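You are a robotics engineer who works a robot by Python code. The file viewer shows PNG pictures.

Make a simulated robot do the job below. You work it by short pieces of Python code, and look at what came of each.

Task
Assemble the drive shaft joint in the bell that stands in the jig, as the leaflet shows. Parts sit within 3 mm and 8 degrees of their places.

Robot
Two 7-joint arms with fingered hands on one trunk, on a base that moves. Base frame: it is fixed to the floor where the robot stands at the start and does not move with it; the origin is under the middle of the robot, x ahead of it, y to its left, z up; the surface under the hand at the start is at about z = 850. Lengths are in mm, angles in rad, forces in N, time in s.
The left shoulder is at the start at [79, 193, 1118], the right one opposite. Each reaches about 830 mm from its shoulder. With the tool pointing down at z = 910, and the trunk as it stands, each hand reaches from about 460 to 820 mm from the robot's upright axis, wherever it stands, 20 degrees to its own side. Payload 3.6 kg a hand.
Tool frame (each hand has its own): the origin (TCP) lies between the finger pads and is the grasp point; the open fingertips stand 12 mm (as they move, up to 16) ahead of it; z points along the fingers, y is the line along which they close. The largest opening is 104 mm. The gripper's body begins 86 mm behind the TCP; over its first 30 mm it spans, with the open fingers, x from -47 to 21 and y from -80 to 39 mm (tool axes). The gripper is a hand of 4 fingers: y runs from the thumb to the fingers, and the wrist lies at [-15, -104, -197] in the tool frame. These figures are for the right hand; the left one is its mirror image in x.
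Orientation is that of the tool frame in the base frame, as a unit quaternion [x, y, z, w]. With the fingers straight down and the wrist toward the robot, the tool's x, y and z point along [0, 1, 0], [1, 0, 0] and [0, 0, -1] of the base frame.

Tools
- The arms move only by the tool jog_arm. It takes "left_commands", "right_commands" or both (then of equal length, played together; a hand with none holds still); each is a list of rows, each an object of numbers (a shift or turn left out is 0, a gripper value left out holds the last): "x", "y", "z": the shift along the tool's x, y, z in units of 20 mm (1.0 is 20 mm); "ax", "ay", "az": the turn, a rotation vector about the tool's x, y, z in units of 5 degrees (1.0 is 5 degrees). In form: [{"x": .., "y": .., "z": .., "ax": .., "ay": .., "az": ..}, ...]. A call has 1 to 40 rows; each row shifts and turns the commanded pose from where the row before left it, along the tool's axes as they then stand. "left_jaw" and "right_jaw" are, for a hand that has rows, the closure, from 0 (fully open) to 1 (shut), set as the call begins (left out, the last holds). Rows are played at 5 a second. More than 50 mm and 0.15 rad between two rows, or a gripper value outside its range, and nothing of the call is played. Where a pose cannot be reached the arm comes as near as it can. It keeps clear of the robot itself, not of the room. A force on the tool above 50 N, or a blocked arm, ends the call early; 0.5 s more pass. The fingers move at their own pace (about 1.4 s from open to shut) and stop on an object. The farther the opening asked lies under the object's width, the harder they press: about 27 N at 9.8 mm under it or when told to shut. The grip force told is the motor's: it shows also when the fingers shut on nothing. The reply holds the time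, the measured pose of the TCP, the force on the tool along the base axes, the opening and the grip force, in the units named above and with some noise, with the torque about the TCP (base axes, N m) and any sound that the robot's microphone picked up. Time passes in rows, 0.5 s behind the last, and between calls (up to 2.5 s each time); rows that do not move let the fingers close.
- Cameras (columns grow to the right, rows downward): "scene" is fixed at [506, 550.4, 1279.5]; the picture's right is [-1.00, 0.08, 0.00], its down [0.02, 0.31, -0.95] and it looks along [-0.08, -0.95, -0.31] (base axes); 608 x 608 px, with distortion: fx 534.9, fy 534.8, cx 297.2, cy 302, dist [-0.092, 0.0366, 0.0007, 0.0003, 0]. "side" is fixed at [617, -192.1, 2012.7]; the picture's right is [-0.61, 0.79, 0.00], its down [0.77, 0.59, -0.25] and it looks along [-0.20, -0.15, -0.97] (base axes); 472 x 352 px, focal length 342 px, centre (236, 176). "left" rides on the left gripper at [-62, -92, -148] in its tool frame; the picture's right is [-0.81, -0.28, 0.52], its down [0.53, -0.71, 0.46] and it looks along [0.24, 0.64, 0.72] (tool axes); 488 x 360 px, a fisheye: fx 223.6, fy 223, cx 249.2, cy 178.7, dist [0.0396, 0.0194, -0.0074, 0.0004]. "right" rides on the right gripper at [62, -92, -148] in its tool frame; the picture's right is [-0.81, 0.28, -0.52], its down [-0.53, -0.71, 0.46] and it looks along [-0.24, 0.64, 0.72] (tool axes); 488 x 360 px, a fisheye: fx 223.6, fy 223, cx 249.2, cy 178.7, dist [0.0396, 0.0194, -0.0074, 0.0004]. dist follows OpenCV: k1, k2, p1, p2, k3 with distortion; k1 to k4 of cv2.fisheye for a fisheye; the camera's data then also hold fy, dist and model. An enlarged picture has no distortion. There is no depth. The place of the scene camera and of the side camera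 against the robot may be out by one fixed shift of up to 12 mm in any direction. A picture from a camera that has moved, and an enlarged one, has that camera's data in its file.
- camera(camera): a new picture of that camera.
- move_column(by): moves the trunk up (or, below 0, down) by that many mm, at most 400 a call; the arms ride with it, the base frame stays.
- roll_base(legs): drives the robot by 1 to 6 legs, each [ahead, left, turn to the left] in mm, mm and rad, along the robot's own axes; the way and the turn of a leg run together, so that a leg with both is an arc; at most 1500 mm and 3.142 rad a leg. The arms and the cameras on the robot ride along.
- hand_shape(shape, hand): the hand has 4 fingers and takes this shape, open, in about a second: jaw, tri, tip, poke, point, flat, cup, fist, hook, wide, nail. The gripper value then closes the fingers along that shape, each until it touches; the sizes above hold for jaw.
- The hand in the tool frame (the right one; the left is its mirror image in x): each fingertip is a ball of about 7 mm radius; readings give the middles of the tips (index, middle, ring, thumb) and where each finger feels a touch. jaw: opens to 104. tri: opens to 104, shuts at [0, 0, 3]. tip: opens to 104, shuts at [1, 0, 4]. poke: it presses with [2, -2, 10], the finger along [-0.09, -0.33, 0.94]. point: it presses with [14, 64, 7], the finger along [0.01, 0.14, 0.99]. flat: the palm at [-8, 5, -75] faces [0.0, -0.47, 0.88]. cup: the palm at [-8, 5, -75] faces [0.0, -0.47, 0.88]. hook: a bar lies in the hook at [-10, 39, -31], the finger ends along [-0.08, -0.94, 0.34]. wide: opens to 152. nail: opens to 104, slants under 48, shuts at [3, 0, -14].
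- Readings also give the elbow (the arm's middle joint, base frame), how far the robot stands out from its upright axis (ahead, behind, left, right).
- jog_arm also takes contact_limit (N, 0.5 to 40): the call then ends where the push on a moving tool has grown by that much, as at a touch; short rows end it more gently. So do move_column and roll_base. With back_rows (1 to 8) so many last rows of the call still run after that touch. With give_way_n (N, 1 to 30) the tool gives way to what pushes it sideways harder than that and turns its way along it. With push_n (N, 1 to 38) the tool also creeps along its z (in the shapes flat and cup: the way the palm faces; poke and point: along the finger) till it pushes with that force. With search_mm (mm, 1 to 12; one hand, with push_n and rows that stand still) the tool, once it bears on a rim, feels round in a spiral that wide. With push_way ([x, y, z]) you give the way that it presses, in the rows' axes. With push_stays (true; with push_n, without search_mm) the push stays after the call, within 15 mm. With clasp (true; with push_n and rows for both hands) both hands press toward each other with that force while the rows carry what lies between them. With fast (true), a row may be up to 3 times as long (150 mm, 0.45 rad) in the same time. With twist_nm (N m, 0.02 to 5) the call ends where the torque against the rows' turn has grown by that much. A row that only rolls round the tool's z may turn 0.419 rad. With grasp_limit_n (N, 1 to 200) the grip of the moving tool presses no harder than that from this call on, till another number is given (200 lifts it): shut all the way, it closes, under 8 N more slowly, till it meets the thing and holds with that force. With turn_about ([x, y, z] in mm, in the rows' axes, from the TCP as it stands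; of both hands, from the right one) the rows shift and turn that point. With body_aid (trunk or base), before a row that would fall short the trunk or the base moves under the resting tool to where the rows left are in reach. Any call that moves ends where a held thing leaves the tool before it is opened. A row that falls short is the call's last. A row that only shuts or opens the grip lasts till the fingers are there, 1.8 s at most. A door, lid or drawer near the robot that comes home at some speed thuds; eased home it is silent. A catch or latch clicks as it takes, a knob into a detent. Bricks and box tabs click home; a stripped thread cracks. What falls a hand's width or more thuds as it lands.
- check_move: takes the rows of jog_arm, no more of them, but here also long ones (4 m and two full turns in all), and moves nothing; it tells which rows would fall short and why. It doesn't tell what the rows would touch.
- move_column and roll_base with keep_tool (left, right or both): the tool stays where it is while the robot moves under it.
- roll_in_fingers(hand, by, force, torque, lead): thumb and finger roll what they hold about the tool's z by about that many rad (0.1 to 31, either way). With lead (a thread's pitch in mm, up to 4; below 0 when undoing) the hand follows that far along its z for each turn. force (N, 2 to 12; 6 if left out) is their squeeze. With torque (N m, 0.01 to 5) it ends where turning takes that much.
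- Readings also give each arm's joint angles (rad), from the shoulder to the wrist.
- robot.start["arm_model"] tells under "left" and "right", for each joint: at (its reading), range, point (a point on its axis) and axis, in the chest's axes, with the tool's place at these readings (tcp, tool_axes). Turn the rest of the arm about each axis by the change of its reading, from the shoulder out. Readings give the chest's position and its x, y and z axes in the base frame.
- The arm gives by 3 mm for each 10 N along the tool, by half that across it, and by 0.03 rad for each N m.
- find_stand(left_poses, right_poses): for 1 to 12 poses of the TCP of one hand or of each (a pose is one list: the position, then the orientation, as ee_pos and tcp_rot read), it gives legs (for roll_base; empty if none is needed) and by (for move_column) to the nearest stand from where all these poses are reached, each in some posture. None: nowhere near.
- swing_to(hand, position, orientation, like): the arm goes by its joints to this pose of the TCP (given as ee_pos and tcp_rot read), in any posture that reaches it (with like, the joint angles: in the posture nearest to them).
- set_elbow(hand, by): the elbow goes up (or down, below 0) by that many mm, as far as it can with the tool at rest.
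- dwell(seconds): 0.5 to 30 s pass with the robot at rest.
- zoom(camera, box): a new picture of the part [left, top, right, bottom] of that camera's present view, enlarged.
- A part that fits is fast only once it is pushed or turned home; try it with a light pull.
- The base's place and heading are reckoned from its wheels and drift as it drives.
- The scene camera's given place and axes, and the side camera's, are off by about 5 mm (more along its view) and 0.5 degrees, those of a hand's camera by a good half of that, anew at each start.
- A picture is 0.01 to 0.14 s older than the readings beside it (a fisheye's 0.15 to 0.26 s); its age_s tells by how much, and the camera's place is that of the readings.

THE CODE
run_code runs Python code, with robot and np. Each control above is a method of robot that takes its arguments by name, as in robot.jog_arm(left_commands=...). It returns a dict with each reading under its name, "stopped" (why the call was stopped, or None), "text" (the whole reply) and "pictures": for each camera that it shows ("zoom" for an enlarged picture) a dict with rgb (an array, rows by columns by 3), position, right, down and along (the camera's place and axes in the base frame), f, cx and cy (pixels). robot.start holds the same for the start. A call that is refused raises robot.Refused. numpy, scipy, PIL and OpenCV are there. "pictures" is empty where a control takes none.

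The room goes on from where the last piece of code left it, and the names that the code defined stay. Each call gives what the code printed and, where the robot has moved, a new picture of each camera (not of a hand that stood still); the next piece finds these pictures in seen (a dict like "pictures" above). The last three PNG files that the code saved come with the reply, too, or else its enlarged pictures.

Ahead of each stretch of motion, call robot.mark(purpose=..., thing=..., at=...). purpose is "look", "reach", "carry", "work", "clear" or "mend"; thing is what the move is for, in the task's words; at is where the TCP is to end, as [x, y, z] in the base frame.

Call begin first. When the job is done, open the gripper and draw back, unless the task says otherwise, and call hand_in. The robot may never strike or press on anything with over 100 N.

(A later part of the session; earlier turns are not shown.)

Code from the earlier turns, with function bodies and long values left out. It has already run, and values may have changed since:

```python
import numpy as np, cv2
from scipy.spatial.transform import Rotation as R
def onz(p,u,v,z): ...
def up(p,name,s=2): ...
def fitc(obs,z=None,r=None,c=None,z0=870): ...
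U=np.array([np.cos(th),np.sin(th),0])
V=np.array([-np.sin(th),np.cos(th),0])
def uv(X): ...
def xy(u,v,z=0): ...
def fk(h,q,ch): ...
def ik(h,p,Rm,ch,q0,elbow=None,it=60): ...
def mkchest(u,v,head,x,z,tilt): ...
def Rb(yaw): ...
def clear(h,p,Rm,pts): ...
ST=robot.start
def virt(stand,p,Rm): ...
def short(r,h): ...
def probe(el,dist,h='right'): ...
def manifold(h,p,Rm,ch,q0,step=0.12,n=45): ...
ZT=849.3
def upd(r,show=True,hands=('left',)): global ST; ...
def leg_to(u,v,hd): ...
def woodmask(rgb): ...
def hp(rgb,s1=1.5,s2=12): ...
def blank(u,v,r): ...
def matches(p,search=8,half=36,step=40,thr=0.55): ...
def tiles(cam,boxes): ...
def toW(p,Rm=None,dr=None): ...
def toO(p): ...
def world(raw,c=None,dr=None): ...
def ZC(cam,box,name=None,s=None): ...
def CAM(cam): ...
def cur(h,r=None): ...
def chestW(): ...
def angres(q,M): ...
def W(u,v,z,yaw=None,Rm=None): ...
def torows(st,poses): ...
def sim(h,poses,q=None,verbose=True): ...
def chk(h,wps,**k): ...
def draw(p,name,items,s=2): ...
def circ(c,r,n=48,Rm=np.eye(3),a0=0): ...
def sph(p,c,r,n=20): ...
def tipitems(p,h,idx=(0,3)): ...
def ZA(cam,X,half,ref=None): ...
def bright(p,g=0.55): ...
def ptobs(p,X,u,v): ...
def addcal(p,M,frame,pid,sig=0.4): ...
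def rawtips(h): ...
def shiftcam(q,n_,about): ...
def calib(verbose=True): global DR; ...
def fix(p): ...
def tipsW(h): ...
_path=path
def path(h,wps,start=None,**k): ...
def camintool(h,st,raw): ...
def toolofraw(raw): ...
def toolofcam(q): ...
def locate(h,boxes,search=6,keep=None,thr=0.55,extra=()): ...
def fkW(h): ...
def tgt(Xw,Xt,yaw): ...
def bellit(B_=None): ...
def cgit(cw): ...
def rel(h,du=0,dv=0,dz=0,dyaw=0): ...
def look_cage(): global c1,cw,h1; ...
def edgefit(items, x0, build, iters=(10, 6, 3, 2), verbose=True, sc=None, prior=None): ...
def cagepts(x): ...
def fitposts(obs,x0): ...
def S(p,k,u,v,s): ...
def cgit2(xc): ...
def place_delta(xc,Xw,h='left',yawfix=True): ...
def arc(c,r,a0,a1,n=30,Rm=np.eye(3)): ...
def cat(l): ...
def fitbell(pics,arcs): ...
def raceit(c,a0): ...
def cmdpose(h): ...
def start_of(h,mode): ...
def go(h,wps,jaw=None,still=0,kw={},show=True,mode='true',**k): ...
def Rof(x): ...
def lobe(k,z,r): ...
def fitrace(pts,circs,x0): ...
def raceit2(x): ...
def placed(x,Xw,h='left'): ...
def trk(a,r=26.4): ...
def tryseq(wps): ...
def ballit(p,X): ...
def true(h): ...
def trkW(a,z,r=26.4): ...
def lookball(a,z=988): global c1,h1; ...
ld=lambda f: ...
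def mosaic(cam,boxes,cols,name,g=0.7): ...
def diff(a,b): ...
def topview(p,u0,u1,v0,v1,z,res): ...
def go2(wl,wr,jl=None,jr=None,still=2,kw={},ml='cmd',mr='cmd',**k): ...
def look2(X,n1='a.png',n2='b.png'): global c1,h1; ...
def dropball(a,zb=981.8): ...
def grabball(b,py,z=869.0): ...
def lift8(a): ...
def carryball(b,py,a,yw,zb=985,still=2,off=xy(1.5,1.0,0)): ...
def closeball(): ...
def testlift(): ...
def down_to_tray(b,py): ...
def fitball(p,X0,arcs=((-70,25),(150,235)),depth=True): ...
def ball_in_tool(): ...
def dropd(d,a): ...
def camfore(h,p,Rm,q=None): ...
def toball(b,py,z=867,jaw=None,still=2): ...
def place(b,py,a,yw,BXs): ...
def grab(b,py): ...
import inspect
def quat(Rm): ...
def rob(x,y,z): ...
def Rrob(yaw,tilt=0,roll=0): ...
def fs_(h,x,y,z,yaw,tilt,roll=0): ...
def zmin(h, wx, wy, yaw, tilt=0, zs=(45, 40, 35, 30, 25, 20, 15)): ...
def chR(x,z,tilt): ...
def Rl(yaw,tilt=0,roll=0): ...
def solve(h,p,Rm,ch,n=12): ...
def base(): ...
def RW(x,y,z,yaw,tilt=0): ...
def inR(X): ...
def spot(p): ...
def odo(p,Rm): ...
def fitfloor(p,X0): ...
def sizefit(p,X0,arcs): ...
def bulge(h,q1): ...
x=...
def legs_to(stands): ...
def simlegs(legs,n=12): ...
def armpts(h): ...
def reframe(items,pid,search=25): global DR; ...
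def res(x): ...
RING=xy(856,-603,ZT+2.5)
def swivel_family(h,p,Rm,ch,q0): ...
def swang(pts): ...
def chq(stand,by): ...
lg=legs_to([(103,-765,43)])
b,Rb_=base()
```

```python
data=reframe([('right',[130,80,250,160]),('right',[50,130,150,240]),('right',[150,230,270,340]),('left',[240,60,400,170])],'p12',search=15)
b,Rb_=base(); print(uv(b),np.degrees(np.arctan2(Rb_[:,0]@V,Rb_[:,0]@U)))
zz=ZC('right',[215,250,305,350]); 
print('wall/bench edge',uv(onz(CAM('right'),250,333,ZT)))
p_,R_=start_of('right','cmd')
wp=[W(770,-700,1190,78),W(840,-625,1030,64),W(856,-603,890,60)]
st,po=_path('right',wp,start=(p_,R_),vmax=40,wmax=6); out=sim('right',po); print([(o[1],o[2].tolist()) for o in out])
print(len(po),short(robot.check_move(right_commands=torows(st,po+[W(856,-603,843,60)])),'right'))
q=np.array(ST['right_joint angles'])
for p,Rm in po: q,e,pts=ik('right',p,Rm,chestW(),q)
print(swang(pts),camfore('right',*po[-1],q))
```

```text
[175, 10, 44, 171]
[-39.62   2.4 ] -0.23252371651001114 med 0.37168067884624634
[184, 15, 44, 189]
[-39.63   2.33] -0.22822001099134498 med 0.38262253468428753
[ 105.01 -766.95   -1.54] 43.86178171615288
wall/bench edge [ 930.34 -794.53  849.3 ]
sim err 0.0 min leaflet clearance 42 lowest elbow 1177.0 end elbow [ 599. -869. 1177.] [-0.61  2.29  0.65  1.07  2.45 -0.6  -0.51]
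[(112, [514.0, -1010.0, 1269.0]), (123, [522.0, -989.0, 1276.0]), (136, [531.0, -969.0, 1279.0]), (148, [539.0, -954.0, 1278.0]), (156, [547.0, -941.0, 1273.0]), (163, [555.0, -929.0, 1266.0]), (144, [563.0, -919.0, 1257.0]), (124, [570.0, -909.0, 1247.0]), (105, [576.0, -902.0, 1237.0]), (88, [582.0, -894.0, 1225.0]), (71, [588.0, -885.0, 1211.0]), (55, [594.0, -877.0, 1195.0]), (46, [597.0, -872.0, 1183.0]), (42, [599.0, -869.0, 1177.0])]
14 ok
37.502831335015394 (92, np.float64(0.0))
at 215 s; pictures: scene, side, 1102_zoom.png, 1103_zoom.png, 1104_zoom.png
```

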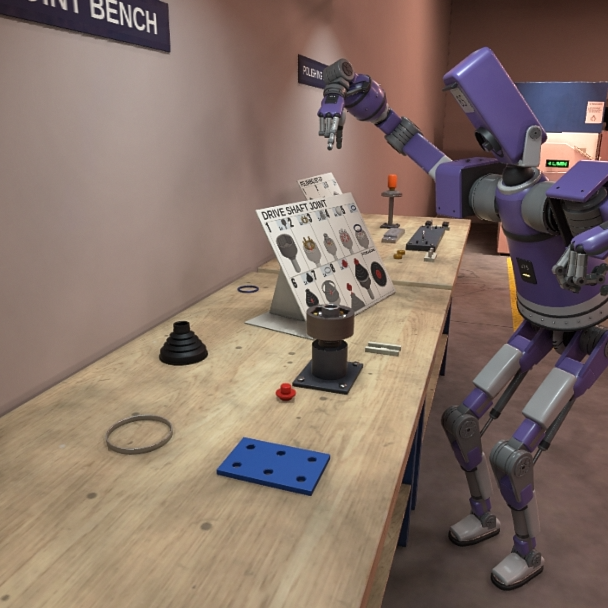

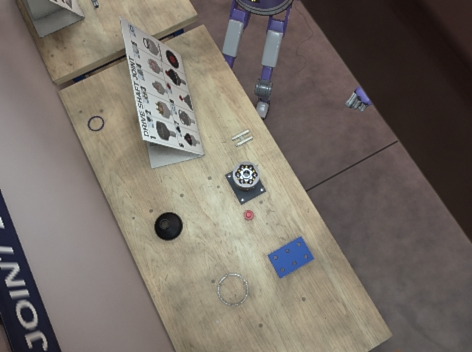

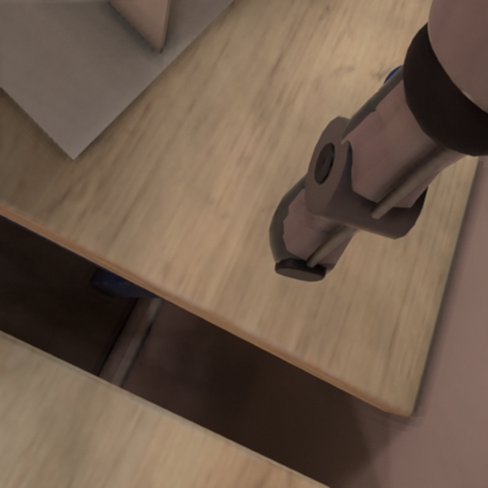

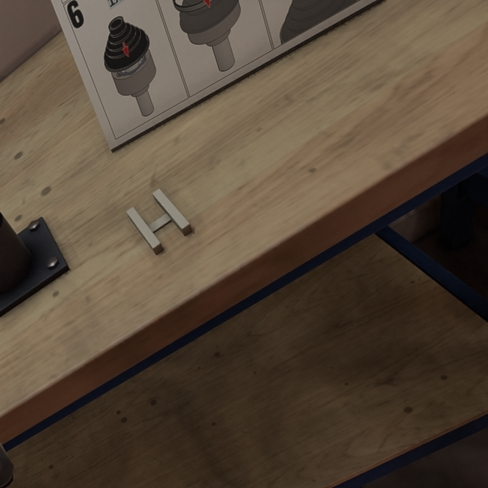

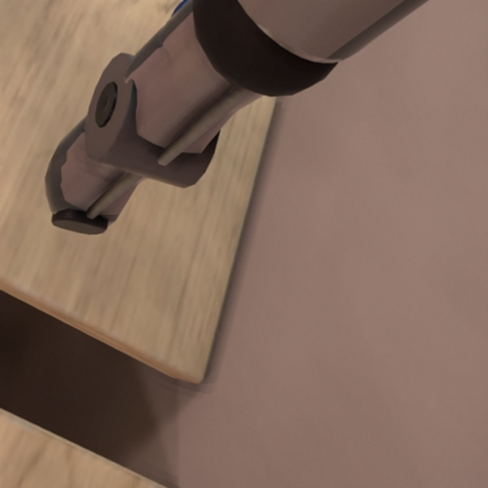

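```python
wp=[W(770,-700,1190,78),W(838,-628,1050,65),W(852,-607,975,61)]
robot.mark(purpose='reach',thing='blue ring',at=[float(c) for c in toO(RING)])
r=go('right',wp,mode='cmd',still=2,jaw=0.28,vmax=40,wmax=6)
q=np.array(ST['right_joint angles']); P_,R_,pts,axs=fk('right',q,chestW()); print(swang(pts),clear('right',P_,R_,pts))
sim('right',[W(856,-603,z,60) for z in (940,900,870,845)])
zq=ZA('right',RING,45); draw(bright(zq,.8),'a.png',[(circ(xy(856,-603,ZT+2.5),30,48),(0,255,0))],2)
zs=ZA('scene',cur('right')[0],50); up(zs,'b.png',1)
```

```text
stopped: None t 217.8
right uv [ 852.33 -605.38  974.06] yaw 61.1 tilt [0.26 0.26] F [0.6, -0.2, -0.5] T [0.0, -0.01, -0.01] gap 73.7 grip 0.1 elbow [ 626. -864. 1212.] q [-0.42  2.29  0.62  1.07  2.42 -0.77 -0.47]
  tips [[0.3, 44.7, 4.4], [-9.6, -3.6, -47.1], [-24.4, -6.7, -55.5], [0.4, -44.5, 3.1]]
  extra {'left_mean force': [-0.49, -0.2, 0.05], 'right_mean force': [0.09, 0.19, 0.09], "right joints allow a turn about the tool's z of": [1.745, -0.524], 'stops so far': 1}
33.662988275246846 69.75409487353869
sim err 0.0 min leaflet clearance 34 lowest elbow 1150.0 end elbow [ 603. -863. 1150.] [-0.72  2.29  0.69  1.04  2.47 -0.54 -0.56]
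at 218 s; pictures: scene, right, side, a.png, b.png
```

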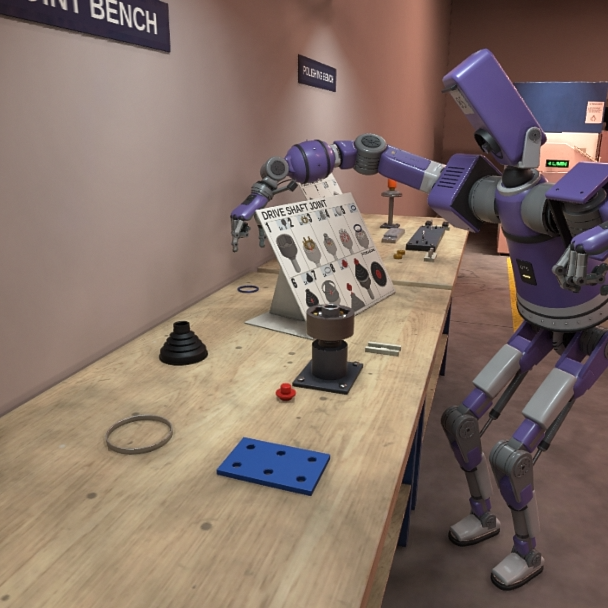

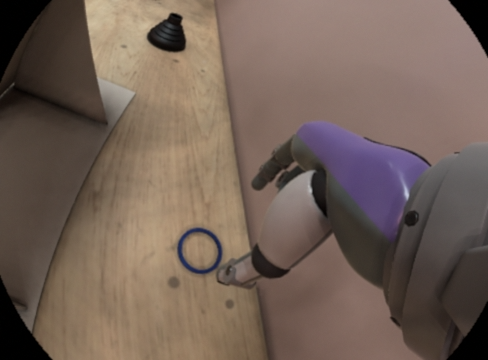

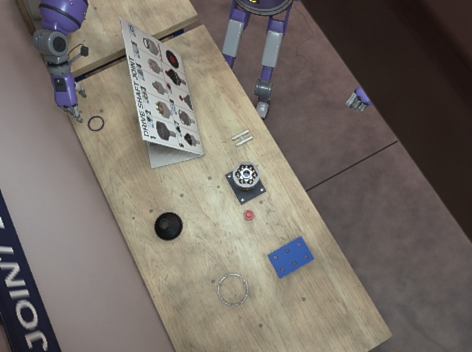

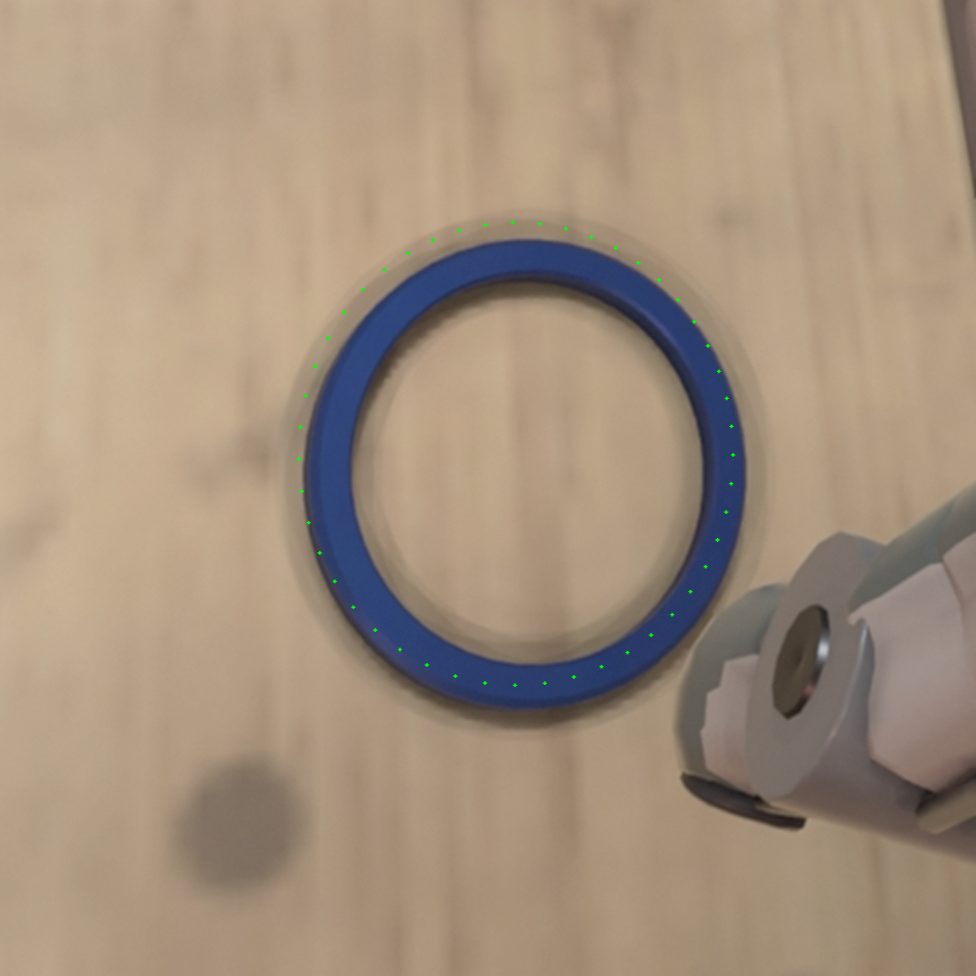

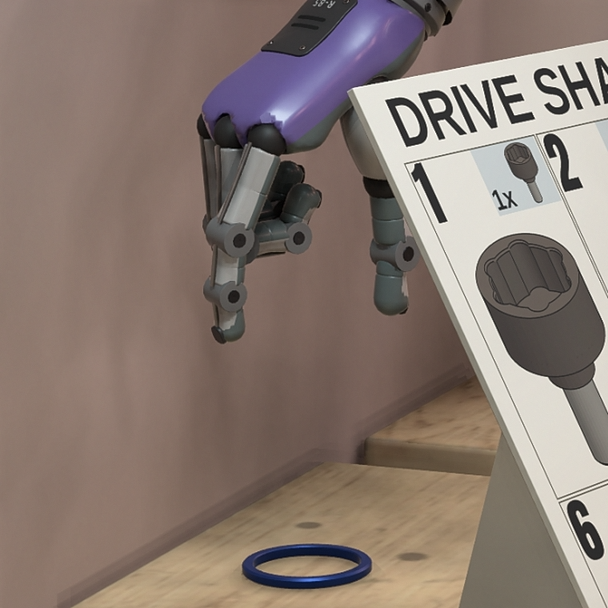

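```python
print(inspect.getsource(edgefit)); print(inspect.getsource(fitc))
BXQ=[[120,60,240,180],[80,180,200,300],[130,270,260,360]]
locate('right',BXQ)
zq=fix(zq)
def ringfit(ps,X0,r_out=30,r_in=24.5,h=5):
    def build(x,p_):
        c=np.array([x[0],x[1],X0[2]]); an=np.radians(np.arange(0,360,6.)); e=np.stack([np.cos(an),np.sin(an),0*an],1); t=np.stack([-np.sin(an),np.cos(an),0*an],1)
        vw=(p_['position']-c); vw[2]=0; vw/=np.linalg.norm(vw); k=e@vw
        far=k<0.1; nearin=k>0.0
        P=np.vstack([c+(x[2]-.3)*e[far]+[0,0,h/2-.3],c+(x[3]+.3)*e[nearin]+[0,0,h/2-.3]]); T=np.vstack([t[far],t[nearin]])
        return P,T
    return edgefit(ps,np.r_[X0[:2],r_out,r_in],build,iters=(25,10,4),verbose=True)
x=ringfit([zq],RING); RG=np.r_[x[:2],RING[2]]; print(uv(RG),x[2:])
draw(bright(zq,.8),'a.png',[(circ(RG+[0,0,2.5],x[2],48),(0,255,0)),(circ(RG-[0,0,2.5],x[2],48),(255,0,0)),(circ(RG+[0,0,2.5],x[3],48),(0,255,0)),(circ(RG-[0,0,2.5],x[3],48),(255,0,0))],2)
zs=ZA('scene',RG,20); draw(zs,'b.png',[(circ(RG+[0,0,2.5],x[2],48),(0,255,0)),(circ(RG-[0,0,2.5],x[2],48),(255,0,0))],1)
```

```text
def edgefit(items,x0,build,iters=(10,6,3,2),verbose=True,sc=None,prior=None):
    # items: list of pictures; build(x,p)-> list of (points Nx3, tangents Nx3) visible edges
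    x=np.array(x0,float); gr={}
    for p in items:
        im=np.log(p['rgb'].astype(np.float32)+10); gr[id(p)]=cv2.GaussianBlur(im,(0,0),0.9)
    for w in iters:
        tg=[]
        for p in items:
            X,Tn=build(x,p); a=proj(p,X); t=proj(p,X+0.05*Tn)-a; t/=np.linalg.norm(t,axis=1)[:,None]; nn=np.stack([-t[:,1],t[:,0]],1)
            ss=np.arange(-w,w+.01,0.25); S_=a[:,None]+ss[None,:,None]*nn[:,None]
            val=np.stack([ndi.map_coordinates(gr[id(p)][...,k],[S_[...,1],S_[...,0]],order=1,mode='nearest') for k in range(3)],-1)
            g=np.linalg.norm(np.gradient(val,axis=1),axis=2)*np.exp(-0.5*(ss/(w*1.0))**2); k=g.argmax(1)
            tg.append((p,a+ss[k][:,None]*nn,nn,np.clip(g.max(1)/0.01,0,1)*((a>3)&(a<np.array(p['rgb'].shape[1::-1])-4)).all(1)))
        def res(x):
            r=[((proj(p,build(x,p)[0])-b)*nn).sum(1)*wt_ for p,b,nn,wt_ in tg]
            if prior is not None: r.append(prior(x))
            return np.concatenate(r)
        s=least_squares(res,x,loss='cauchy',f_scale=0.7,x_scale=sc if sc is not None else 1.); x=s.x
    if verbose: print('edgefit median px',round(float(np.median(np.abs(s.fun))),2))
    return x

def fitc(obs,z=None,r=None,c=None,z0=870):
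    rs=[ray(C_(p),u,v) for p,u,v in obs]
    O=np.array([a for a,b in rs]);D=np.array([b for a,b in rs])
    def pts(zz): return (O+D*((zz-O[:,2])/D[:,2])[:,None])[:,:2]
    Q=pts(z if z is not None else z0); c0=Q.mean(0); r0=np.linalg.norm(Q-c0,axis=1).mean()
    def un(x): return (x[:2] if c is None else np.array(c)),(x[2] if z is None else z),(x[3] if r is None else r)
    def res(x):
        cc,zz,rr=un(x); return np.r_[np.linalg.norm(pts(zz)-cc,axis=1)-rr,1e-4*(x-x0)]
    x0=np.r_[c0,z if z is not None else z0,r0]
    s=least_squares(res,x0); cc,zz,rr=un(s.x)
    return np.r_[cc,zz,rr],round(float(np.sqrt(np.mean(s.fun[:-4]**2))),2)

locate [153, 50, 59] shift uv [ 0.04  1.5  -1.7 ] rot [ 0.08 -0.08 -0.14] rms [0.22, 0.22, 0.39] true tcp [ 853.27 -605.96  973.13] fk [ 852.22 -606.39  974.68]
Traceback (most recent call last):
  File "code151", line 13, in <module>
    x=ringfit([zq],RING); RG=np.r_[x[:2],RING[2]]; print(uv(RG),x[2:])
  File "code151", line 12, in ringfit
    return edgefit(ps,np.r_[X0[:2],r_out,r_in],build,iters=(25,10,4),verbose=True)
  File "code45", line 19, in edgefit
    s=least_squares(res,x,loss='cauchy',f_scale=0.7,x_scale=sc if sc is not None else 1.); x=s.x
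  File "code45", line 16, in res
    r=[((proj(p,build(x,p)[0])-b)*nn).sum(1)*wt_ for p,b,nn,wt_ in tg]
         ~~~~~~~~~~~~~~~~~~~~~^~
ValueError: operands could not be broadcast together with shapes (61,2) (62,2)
at 218 s; pictures: 1122_zoom.png, 1123_zoom.png, 1124_zoom.png
```

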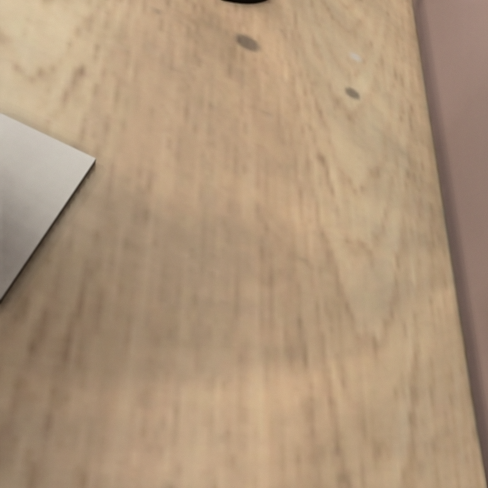

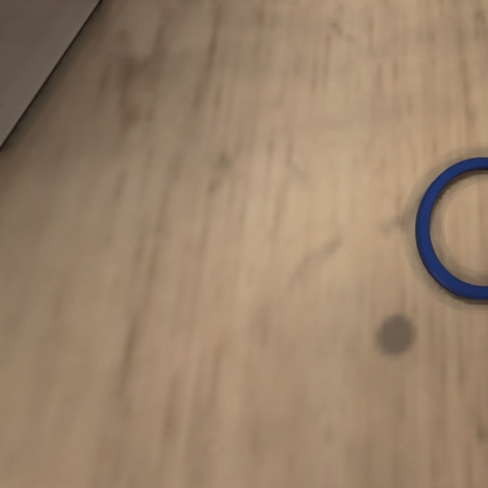

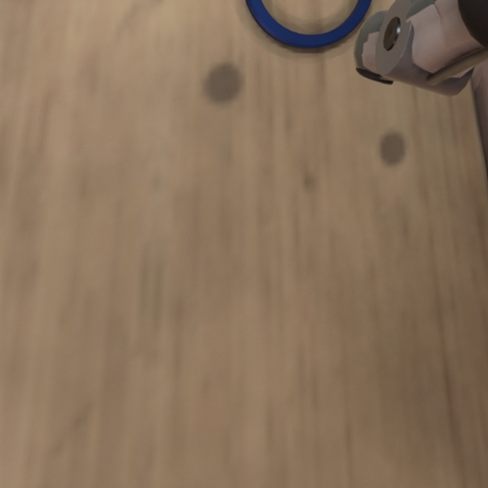

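```python
def bluemask(p):
    a=p['rgb'].astype(int); return ((a[...,2]-a[...,0]>6)&(a[...,2]-a[...,1]>6)).astype(np.uint8)
def ringsil(p,c,Rm,ro,ri,h,ch=0.6,n=90):
    an=np.arange(n)*2*np.pi/n; e=np.stack([np.cos(an),np.sin(an),0*an],1)@Rm.T; t=np.stack([-np.sin(an),np.cos(an),0*an],1)@Rm.T; z=Rm[:,2]
    prof=[(ro,h/2-ch),(ro-ch,h/2),(ri+ch,h/2),(ri,h/2-ch),(ri,-h/2+ch),(ri+ch,-h/2),(ro-ch,-h/2),(ro,-h/2+ch)]
    P=np.stack([c+r_*e+zz*z for r_,zz in prof],1); mid=c+(ro+ri)/2*e
    nn=np.cross(t,mid-p['position']); nn/=np.linalg.norm(nn,axis=1)[:,None]; nn*=np.sign((nn*e).sum(1))[:,None]
    s_=((P-mid[:,None])*nn[:,None]).sum(2); i=np.arange(n)
    return np.vstack([P[i,s_.argmax(1)],P[i,s_.argmin(1)]]),np.vstack([t,t])
def ringfit(ps,X0,dims=None,tilt=False,freez=False,Rm0=np.eye(3),iters=(20,8,3),zsig=0.05):
    def un(x): return x[:3],R.from_rotvec([x[3],x[4],0]).as_matrix()@Rm0,x[5],x[6],x[7]
    def build(x,p_): return ringsil(p_,*un(x))
    d0=dims or (30,24.5,5); x0=np.r_[X0,0,0,d0]
    pr=lambda x:np.r_[(x[2]-X0[2])/(5 if freez else zsig),x[3:5]/(0.5 if tilt else 1e-4),(x[5:]-d0)/(1e-2 if dims else 2)]
    x=edgefit(ps,x0,build,iters=iters,sc=[1,1,1,.03,.03,1,1,1],prior=pr); return un(x)
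zs=ZA('scene',RING,20); zd=ZA('side',RING,20)
c,Rm,ro,ri,hh=ringfit([zq],RING+xy(1.5,-2.5)); print(uv(c),ro,ri,hh)
c2,Rm,ro2,ri2,hh2=ringfit([zs],c); print(uv(c2),ro2,ri2,hh2)
RG=c.copy()
draw(bright(zq,.8),'a.png',[(ringsil(zq,c,Rm,ro,ri,hh)[0],(0,255,0))],2); draw(zs,'b.png',[(ringsil(zs,c2,Rm,ro2,ri2,hh2)[0],(0,255,0))],1)
```

```text
edgefit median px 0.18
[ 856.73 -604.51  851.8 ] 29.761232033198088 24.811434768674072 4.589433739562011
edgefit median px 0.23
[ 856.9  -606.72  851.8 ] 29.948329778452774 24.71315169433066 4.650509501545523
at 218 s; pictures: a.png, b.png
```

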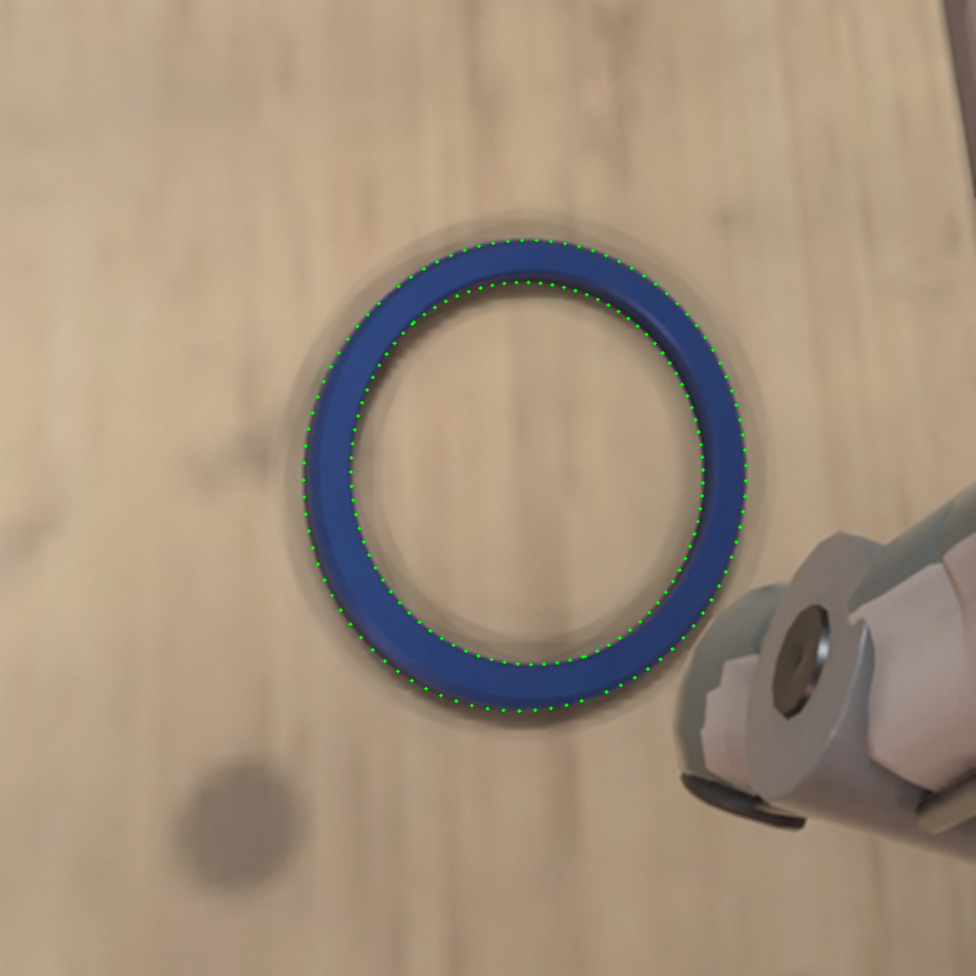

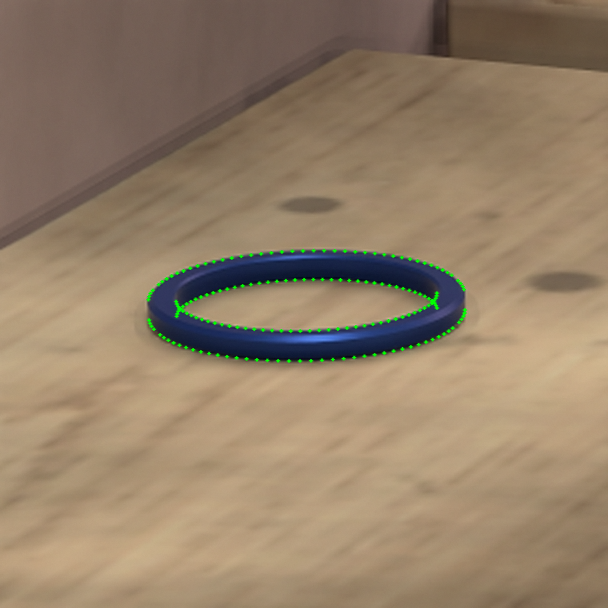

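```python
pT0,RT0=true('right'); pc0,Rc0=cmdpose('right'); off=pT0-pc0; print(uv(off))
r=upd(robot.set_elbow(hand='right',by=-50.),hands=('right',))
q=np.array(ST['right_joint angles']); P_,R_,pts,axs=fk('right',q,chestW()); print(swang(pts),clear('right',P_,R_,pts))
Rg=Rb(61); g=RG-Rg@np.array([0.35,0,0])-off; g[2]=874
sim('right',[(g+[0,0,z],Rg) for z in (60,30,0,-15)])
r=go('right',[(g+[0,0,30],Rg),(g,Rg)],mode='cmd',still=2,vmax=30)
q=np.array(ST['right_joint angles']); P_,R_,pts,axs=fk('right',q,chestW()); print(swang(pts),clear('right',P_,R_,pts))
zs=ZA('scene',RG+[0,0,15],28); up(zs,'b.png',1)
zq=ZA('right',RG,75); up(bright(zq,.8),'a.png',2)
```

```text
[ 0.99  1.04 -2.3 ]
stopped: None t 219.1
right uv [ 852.48 -605.74  974.06] yaw 61.1 tilt [0.2  0.15] F [0.1, 0.4, -0.6] T [0.01, 0.01, 0.01] gap 73.7 grip 0.0 elbow [ 637. -881. 1174.] q [-0.65  2.17  1.14  1.07  2.   -0.93 -0.31]
  tips [[0.3, 44.7, 4.4], [-9.6, -3.6, -47.1], [-24.4, -6.7, -55.5], [0.4, -44.5, 3.1]]
  extra {'stops so far': 1}
12.28410220465857 64.12782005335859
sim err 0.0 min leaflet clearance 48 lowest elbow 1122.0 end elbow [ 603. -886. 1122.] [-0.9   2.19  1.14  1.04  2.05 -0.7  -0.4 ]
stopped: None t 220.6
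right uv [ 855.4  -605.67  874.26] yaw 61.2 tilt [0. 0.] F [0.4, 0.4, 0.2] T [0.05, 0.04, 0.0] gap 73.7 grip 0.0 elbow [ 644. -872. 1130.] q [-0.86  2.18  1.12  1.06  2.04 -0.72 -0.38]
  tips [[0.3, 44.7, 4.4], [-9.6, -3.6, -47.1], [-24.4, -6.7, -55.5], [0.4, -44.5, 3.1]]
  extra {'left_mean force': [0.26, -0.14, 0.2], 'right_mean force': [0.18, 0.02, -0.43], "right joints allow a turn about the tool's z of": [1.745, -0.524], 'stops so far': 1}
18.534985249473124 49.04257760609505
at 221 s; pictures: scene, right, side, b.png, a.png
```

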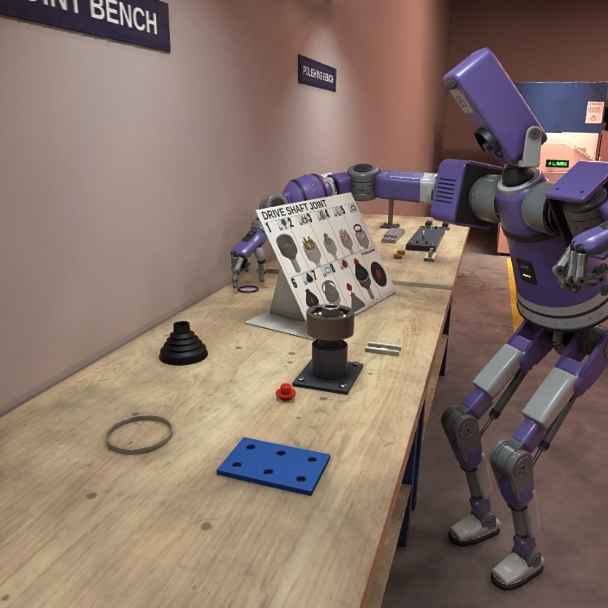

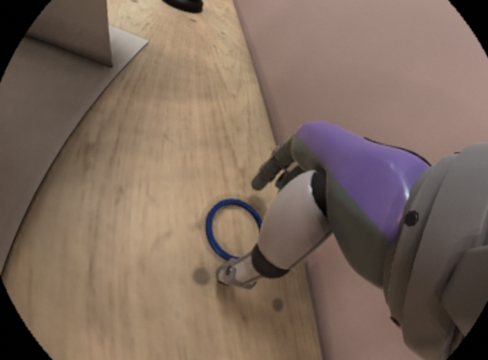

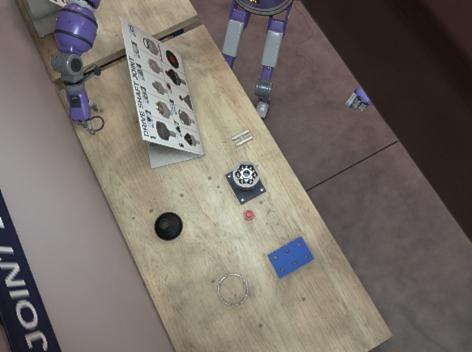

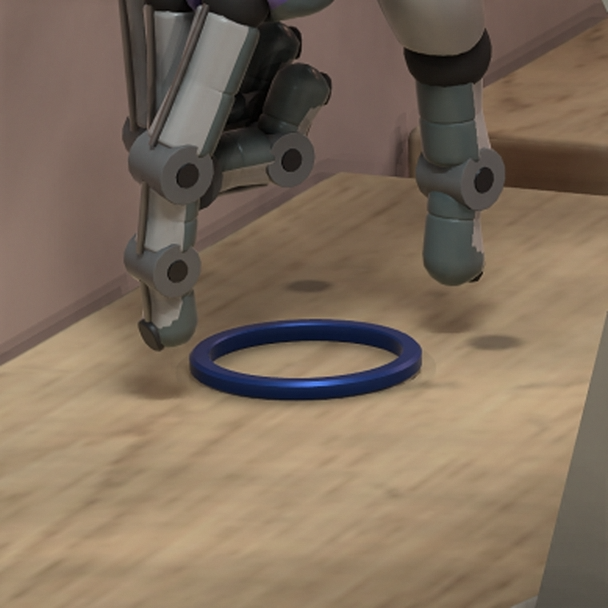

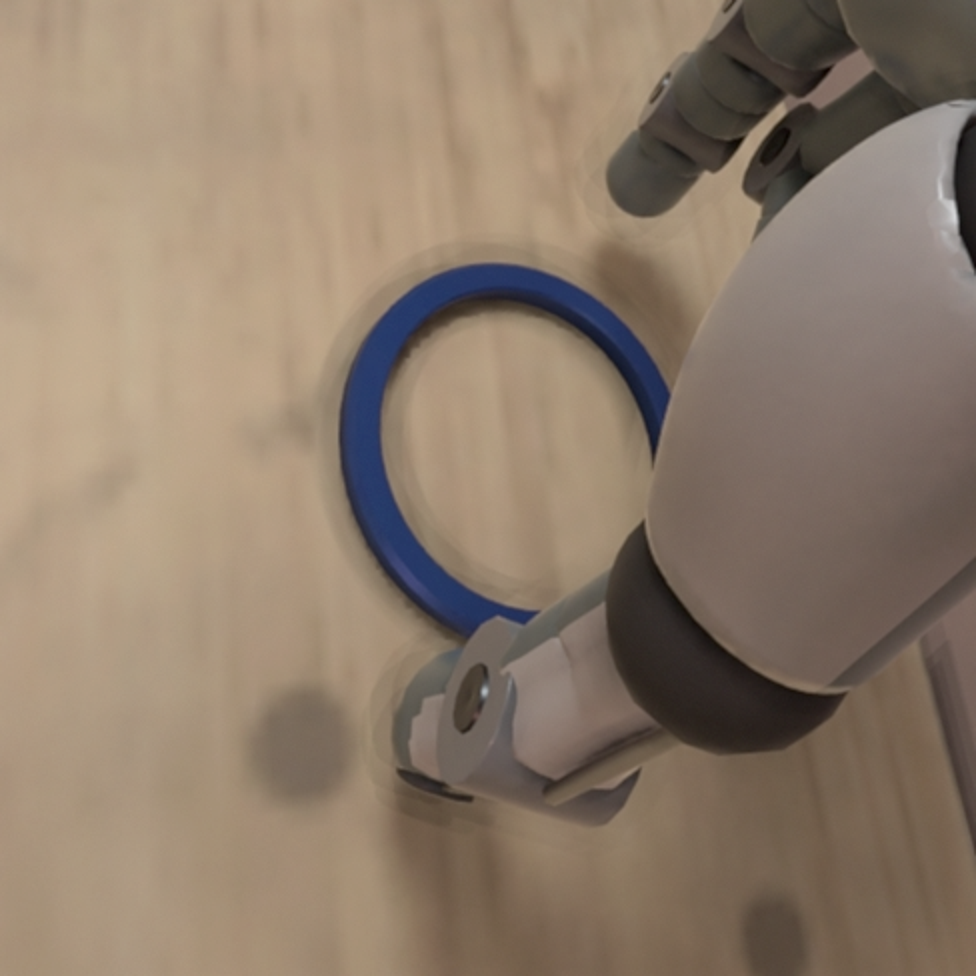

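```python
locate('right',[[120,60,240,180],[90,170,200,290],[130,290,300,360]])
zq=fix(zq); pT,RT=true('right')
c,Rm,ro,ri,hh=ringfit([zq],RG,dims=(29.8,24.8,4.7),iters=(8,4,2)); print(uv(c),'ring in tool',RT.T@(c-pT))
tips_=np.array(ST['right_fingertips'])
def tipit(p,h,idx=(0,3),off=np.zeros(3)):
    pT,RT=true(h); T=np.array(ST[h+'_fingertips']); out=[]
    for i in idx:
        c=pT+RT@(T[i]+off); d=c-p['position']; d/=np.linalg.norm(d); a=np.cross(p['down'],d); a/=np.linalg.norm(a); b_=np.cross(d,a); an=np.arange(24)*np.pi/12
        out.append((c+7*(np.outer(np.cos(an),a)+np.outer(np.sin(an),b_)),(255,255,0)))
    return out
draw(bright(zq,.8),'a.png',[(ringsil(zq,c,Rm,ro,ri,hh)[0],(0,255,0))]+tipit(zq,'right'),2); draw(zs,'b.png',[(ringsil(zs,c,Rm,ro,ri,hh)[0][::2],(0,255,0))]+tipit(zs,'right'),2)
```

```text
locate [86, 12, 33] shift uv [-2.34  1.39 -1.34] rot [ 0.08  0.01 -0.02] rms [0.2, 0.34, 0.36] true tcp [ 855.38 -604.31  872.59] fk [ 854.66 -605.71  873.81]
edgefit median px 0.14
[ 856.69 -604.44  851.8 ] ring in tool [-1.19  0.45 20.8 ]
at 221 s; pictures: a.png, b.png
```

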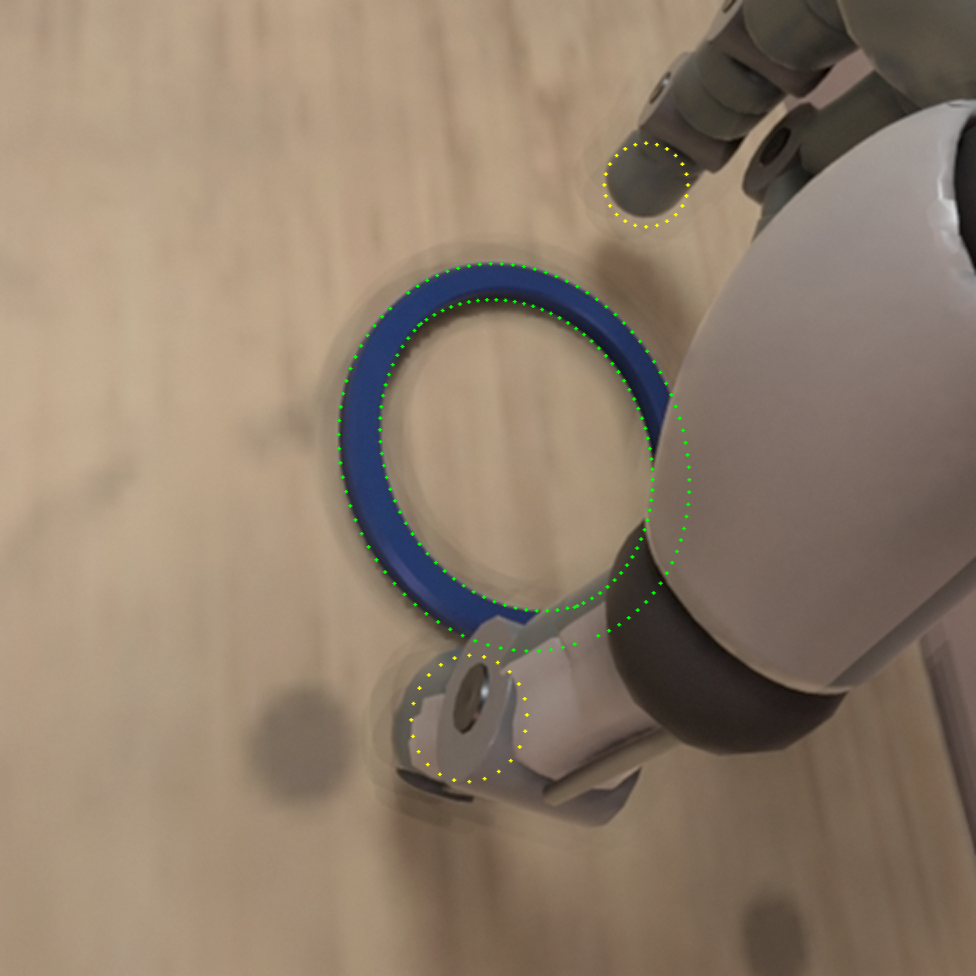

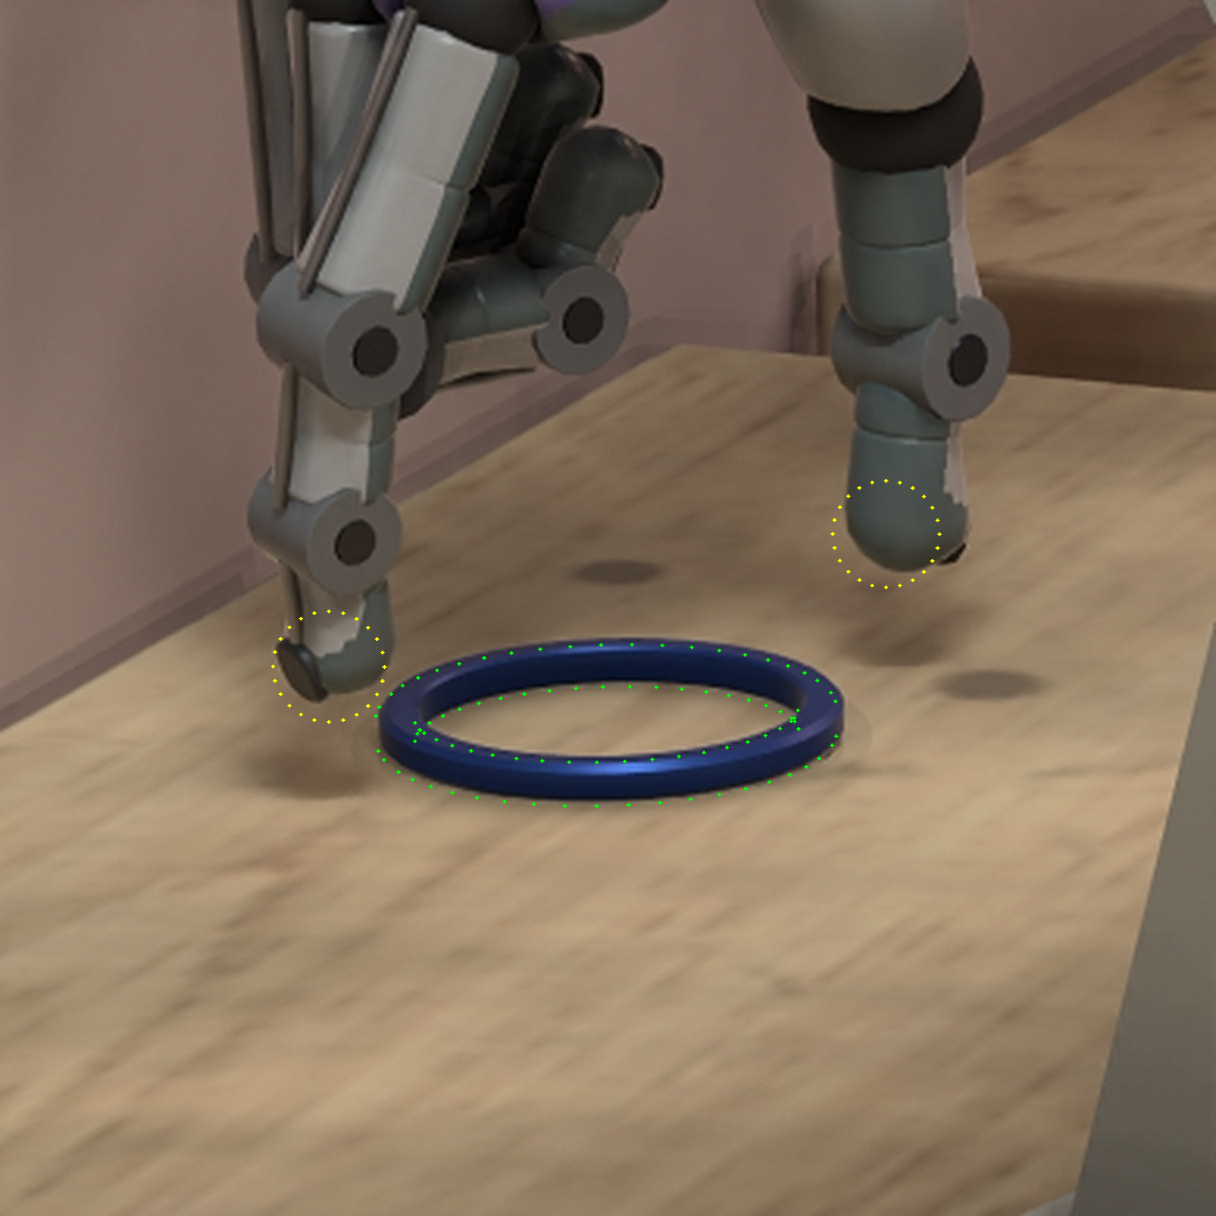

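```python
rows=[dict(x=-0.07,y=0.01,z=0.2),dict(x=-0.045,y=0.01,z=0.2),dict(z=0.1)]+[dict(z=0.05)]*8
r=upd(robot.jog_arm(right_commands=rows,contact_limit=3.0),hands=('right',))
locate('right',[[120,60,240,180],[90,170,200,290],[130,290,300,360]])
zs=ZA('scene',RG+[0,0,10],24); zq=fix(ZA('right',RG,75)); pT,RT=true('right')
c,Rm,ro,ri,hh=ringfit([zq],RG,dims=(29.8,24.8,4.7),iters=(8,4,2)); print(uv(c),'ring in tool',RT.T@(c-pT))
draw(bright(zq,.8),'a.png',[(ringsil(zq,c,Rm,ro,ri,hh)[0],(0,255,0))]+tipit(zq,'right'),2); draw(zs,'b.png',tipit(zs,'right'),2)
```

```text
stopped: stopped in row 11 (right hand): the force on the tool changed by as much as was asked; the commanded pose now lies on the row's line, as far along as the tool got t 223.4
right uv [ 857.9  -606.66  860.66] yaw 61.2 tilt [0.05 0.1 ] F [-0.2, 0.6, 1.0] T [0.06, -0.05, 0.0] gap 77.8 grip 0.1 elbow [ 643. -871. 1126.] q [-0.9   2.19  1.13  1.03  2.07 -0.7  -0.42]
  tips [[-0.2, 45.1, 4.9], [-9.6, -3.6, -47.1], [-24.4, -6.7, -55.5], [0.4, -44.5, 3.1]]
  extra {'right_touch': [[2.3, 50.1, 11.9], None, None, None], "right joints allow a turn about the tool's z of": [1.745, -0.524], 'stops so far': 1, 'stopped in row 11 (right hand)': "the force on the tool changed by as much as was asked; the commanded pose now lies on the row's line, as far along as the tool got"}
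locate [76, 9, 24] shift uv [-0.41  1.43 -1.42] rot [-0.03 -0.03 -0.12] rms [0.23, 0.29, 0.54] true tcp [ 858.47 -605.43  858.37] fk [ 857.1  -607.46  859.38]
edgefit median px 0.22
[ 856.69 -604.57  851.78] ring in tool [ 1.96 -0.13  6.59]
at 223 s; pictures: scene, right, side, a.png, b.png
```

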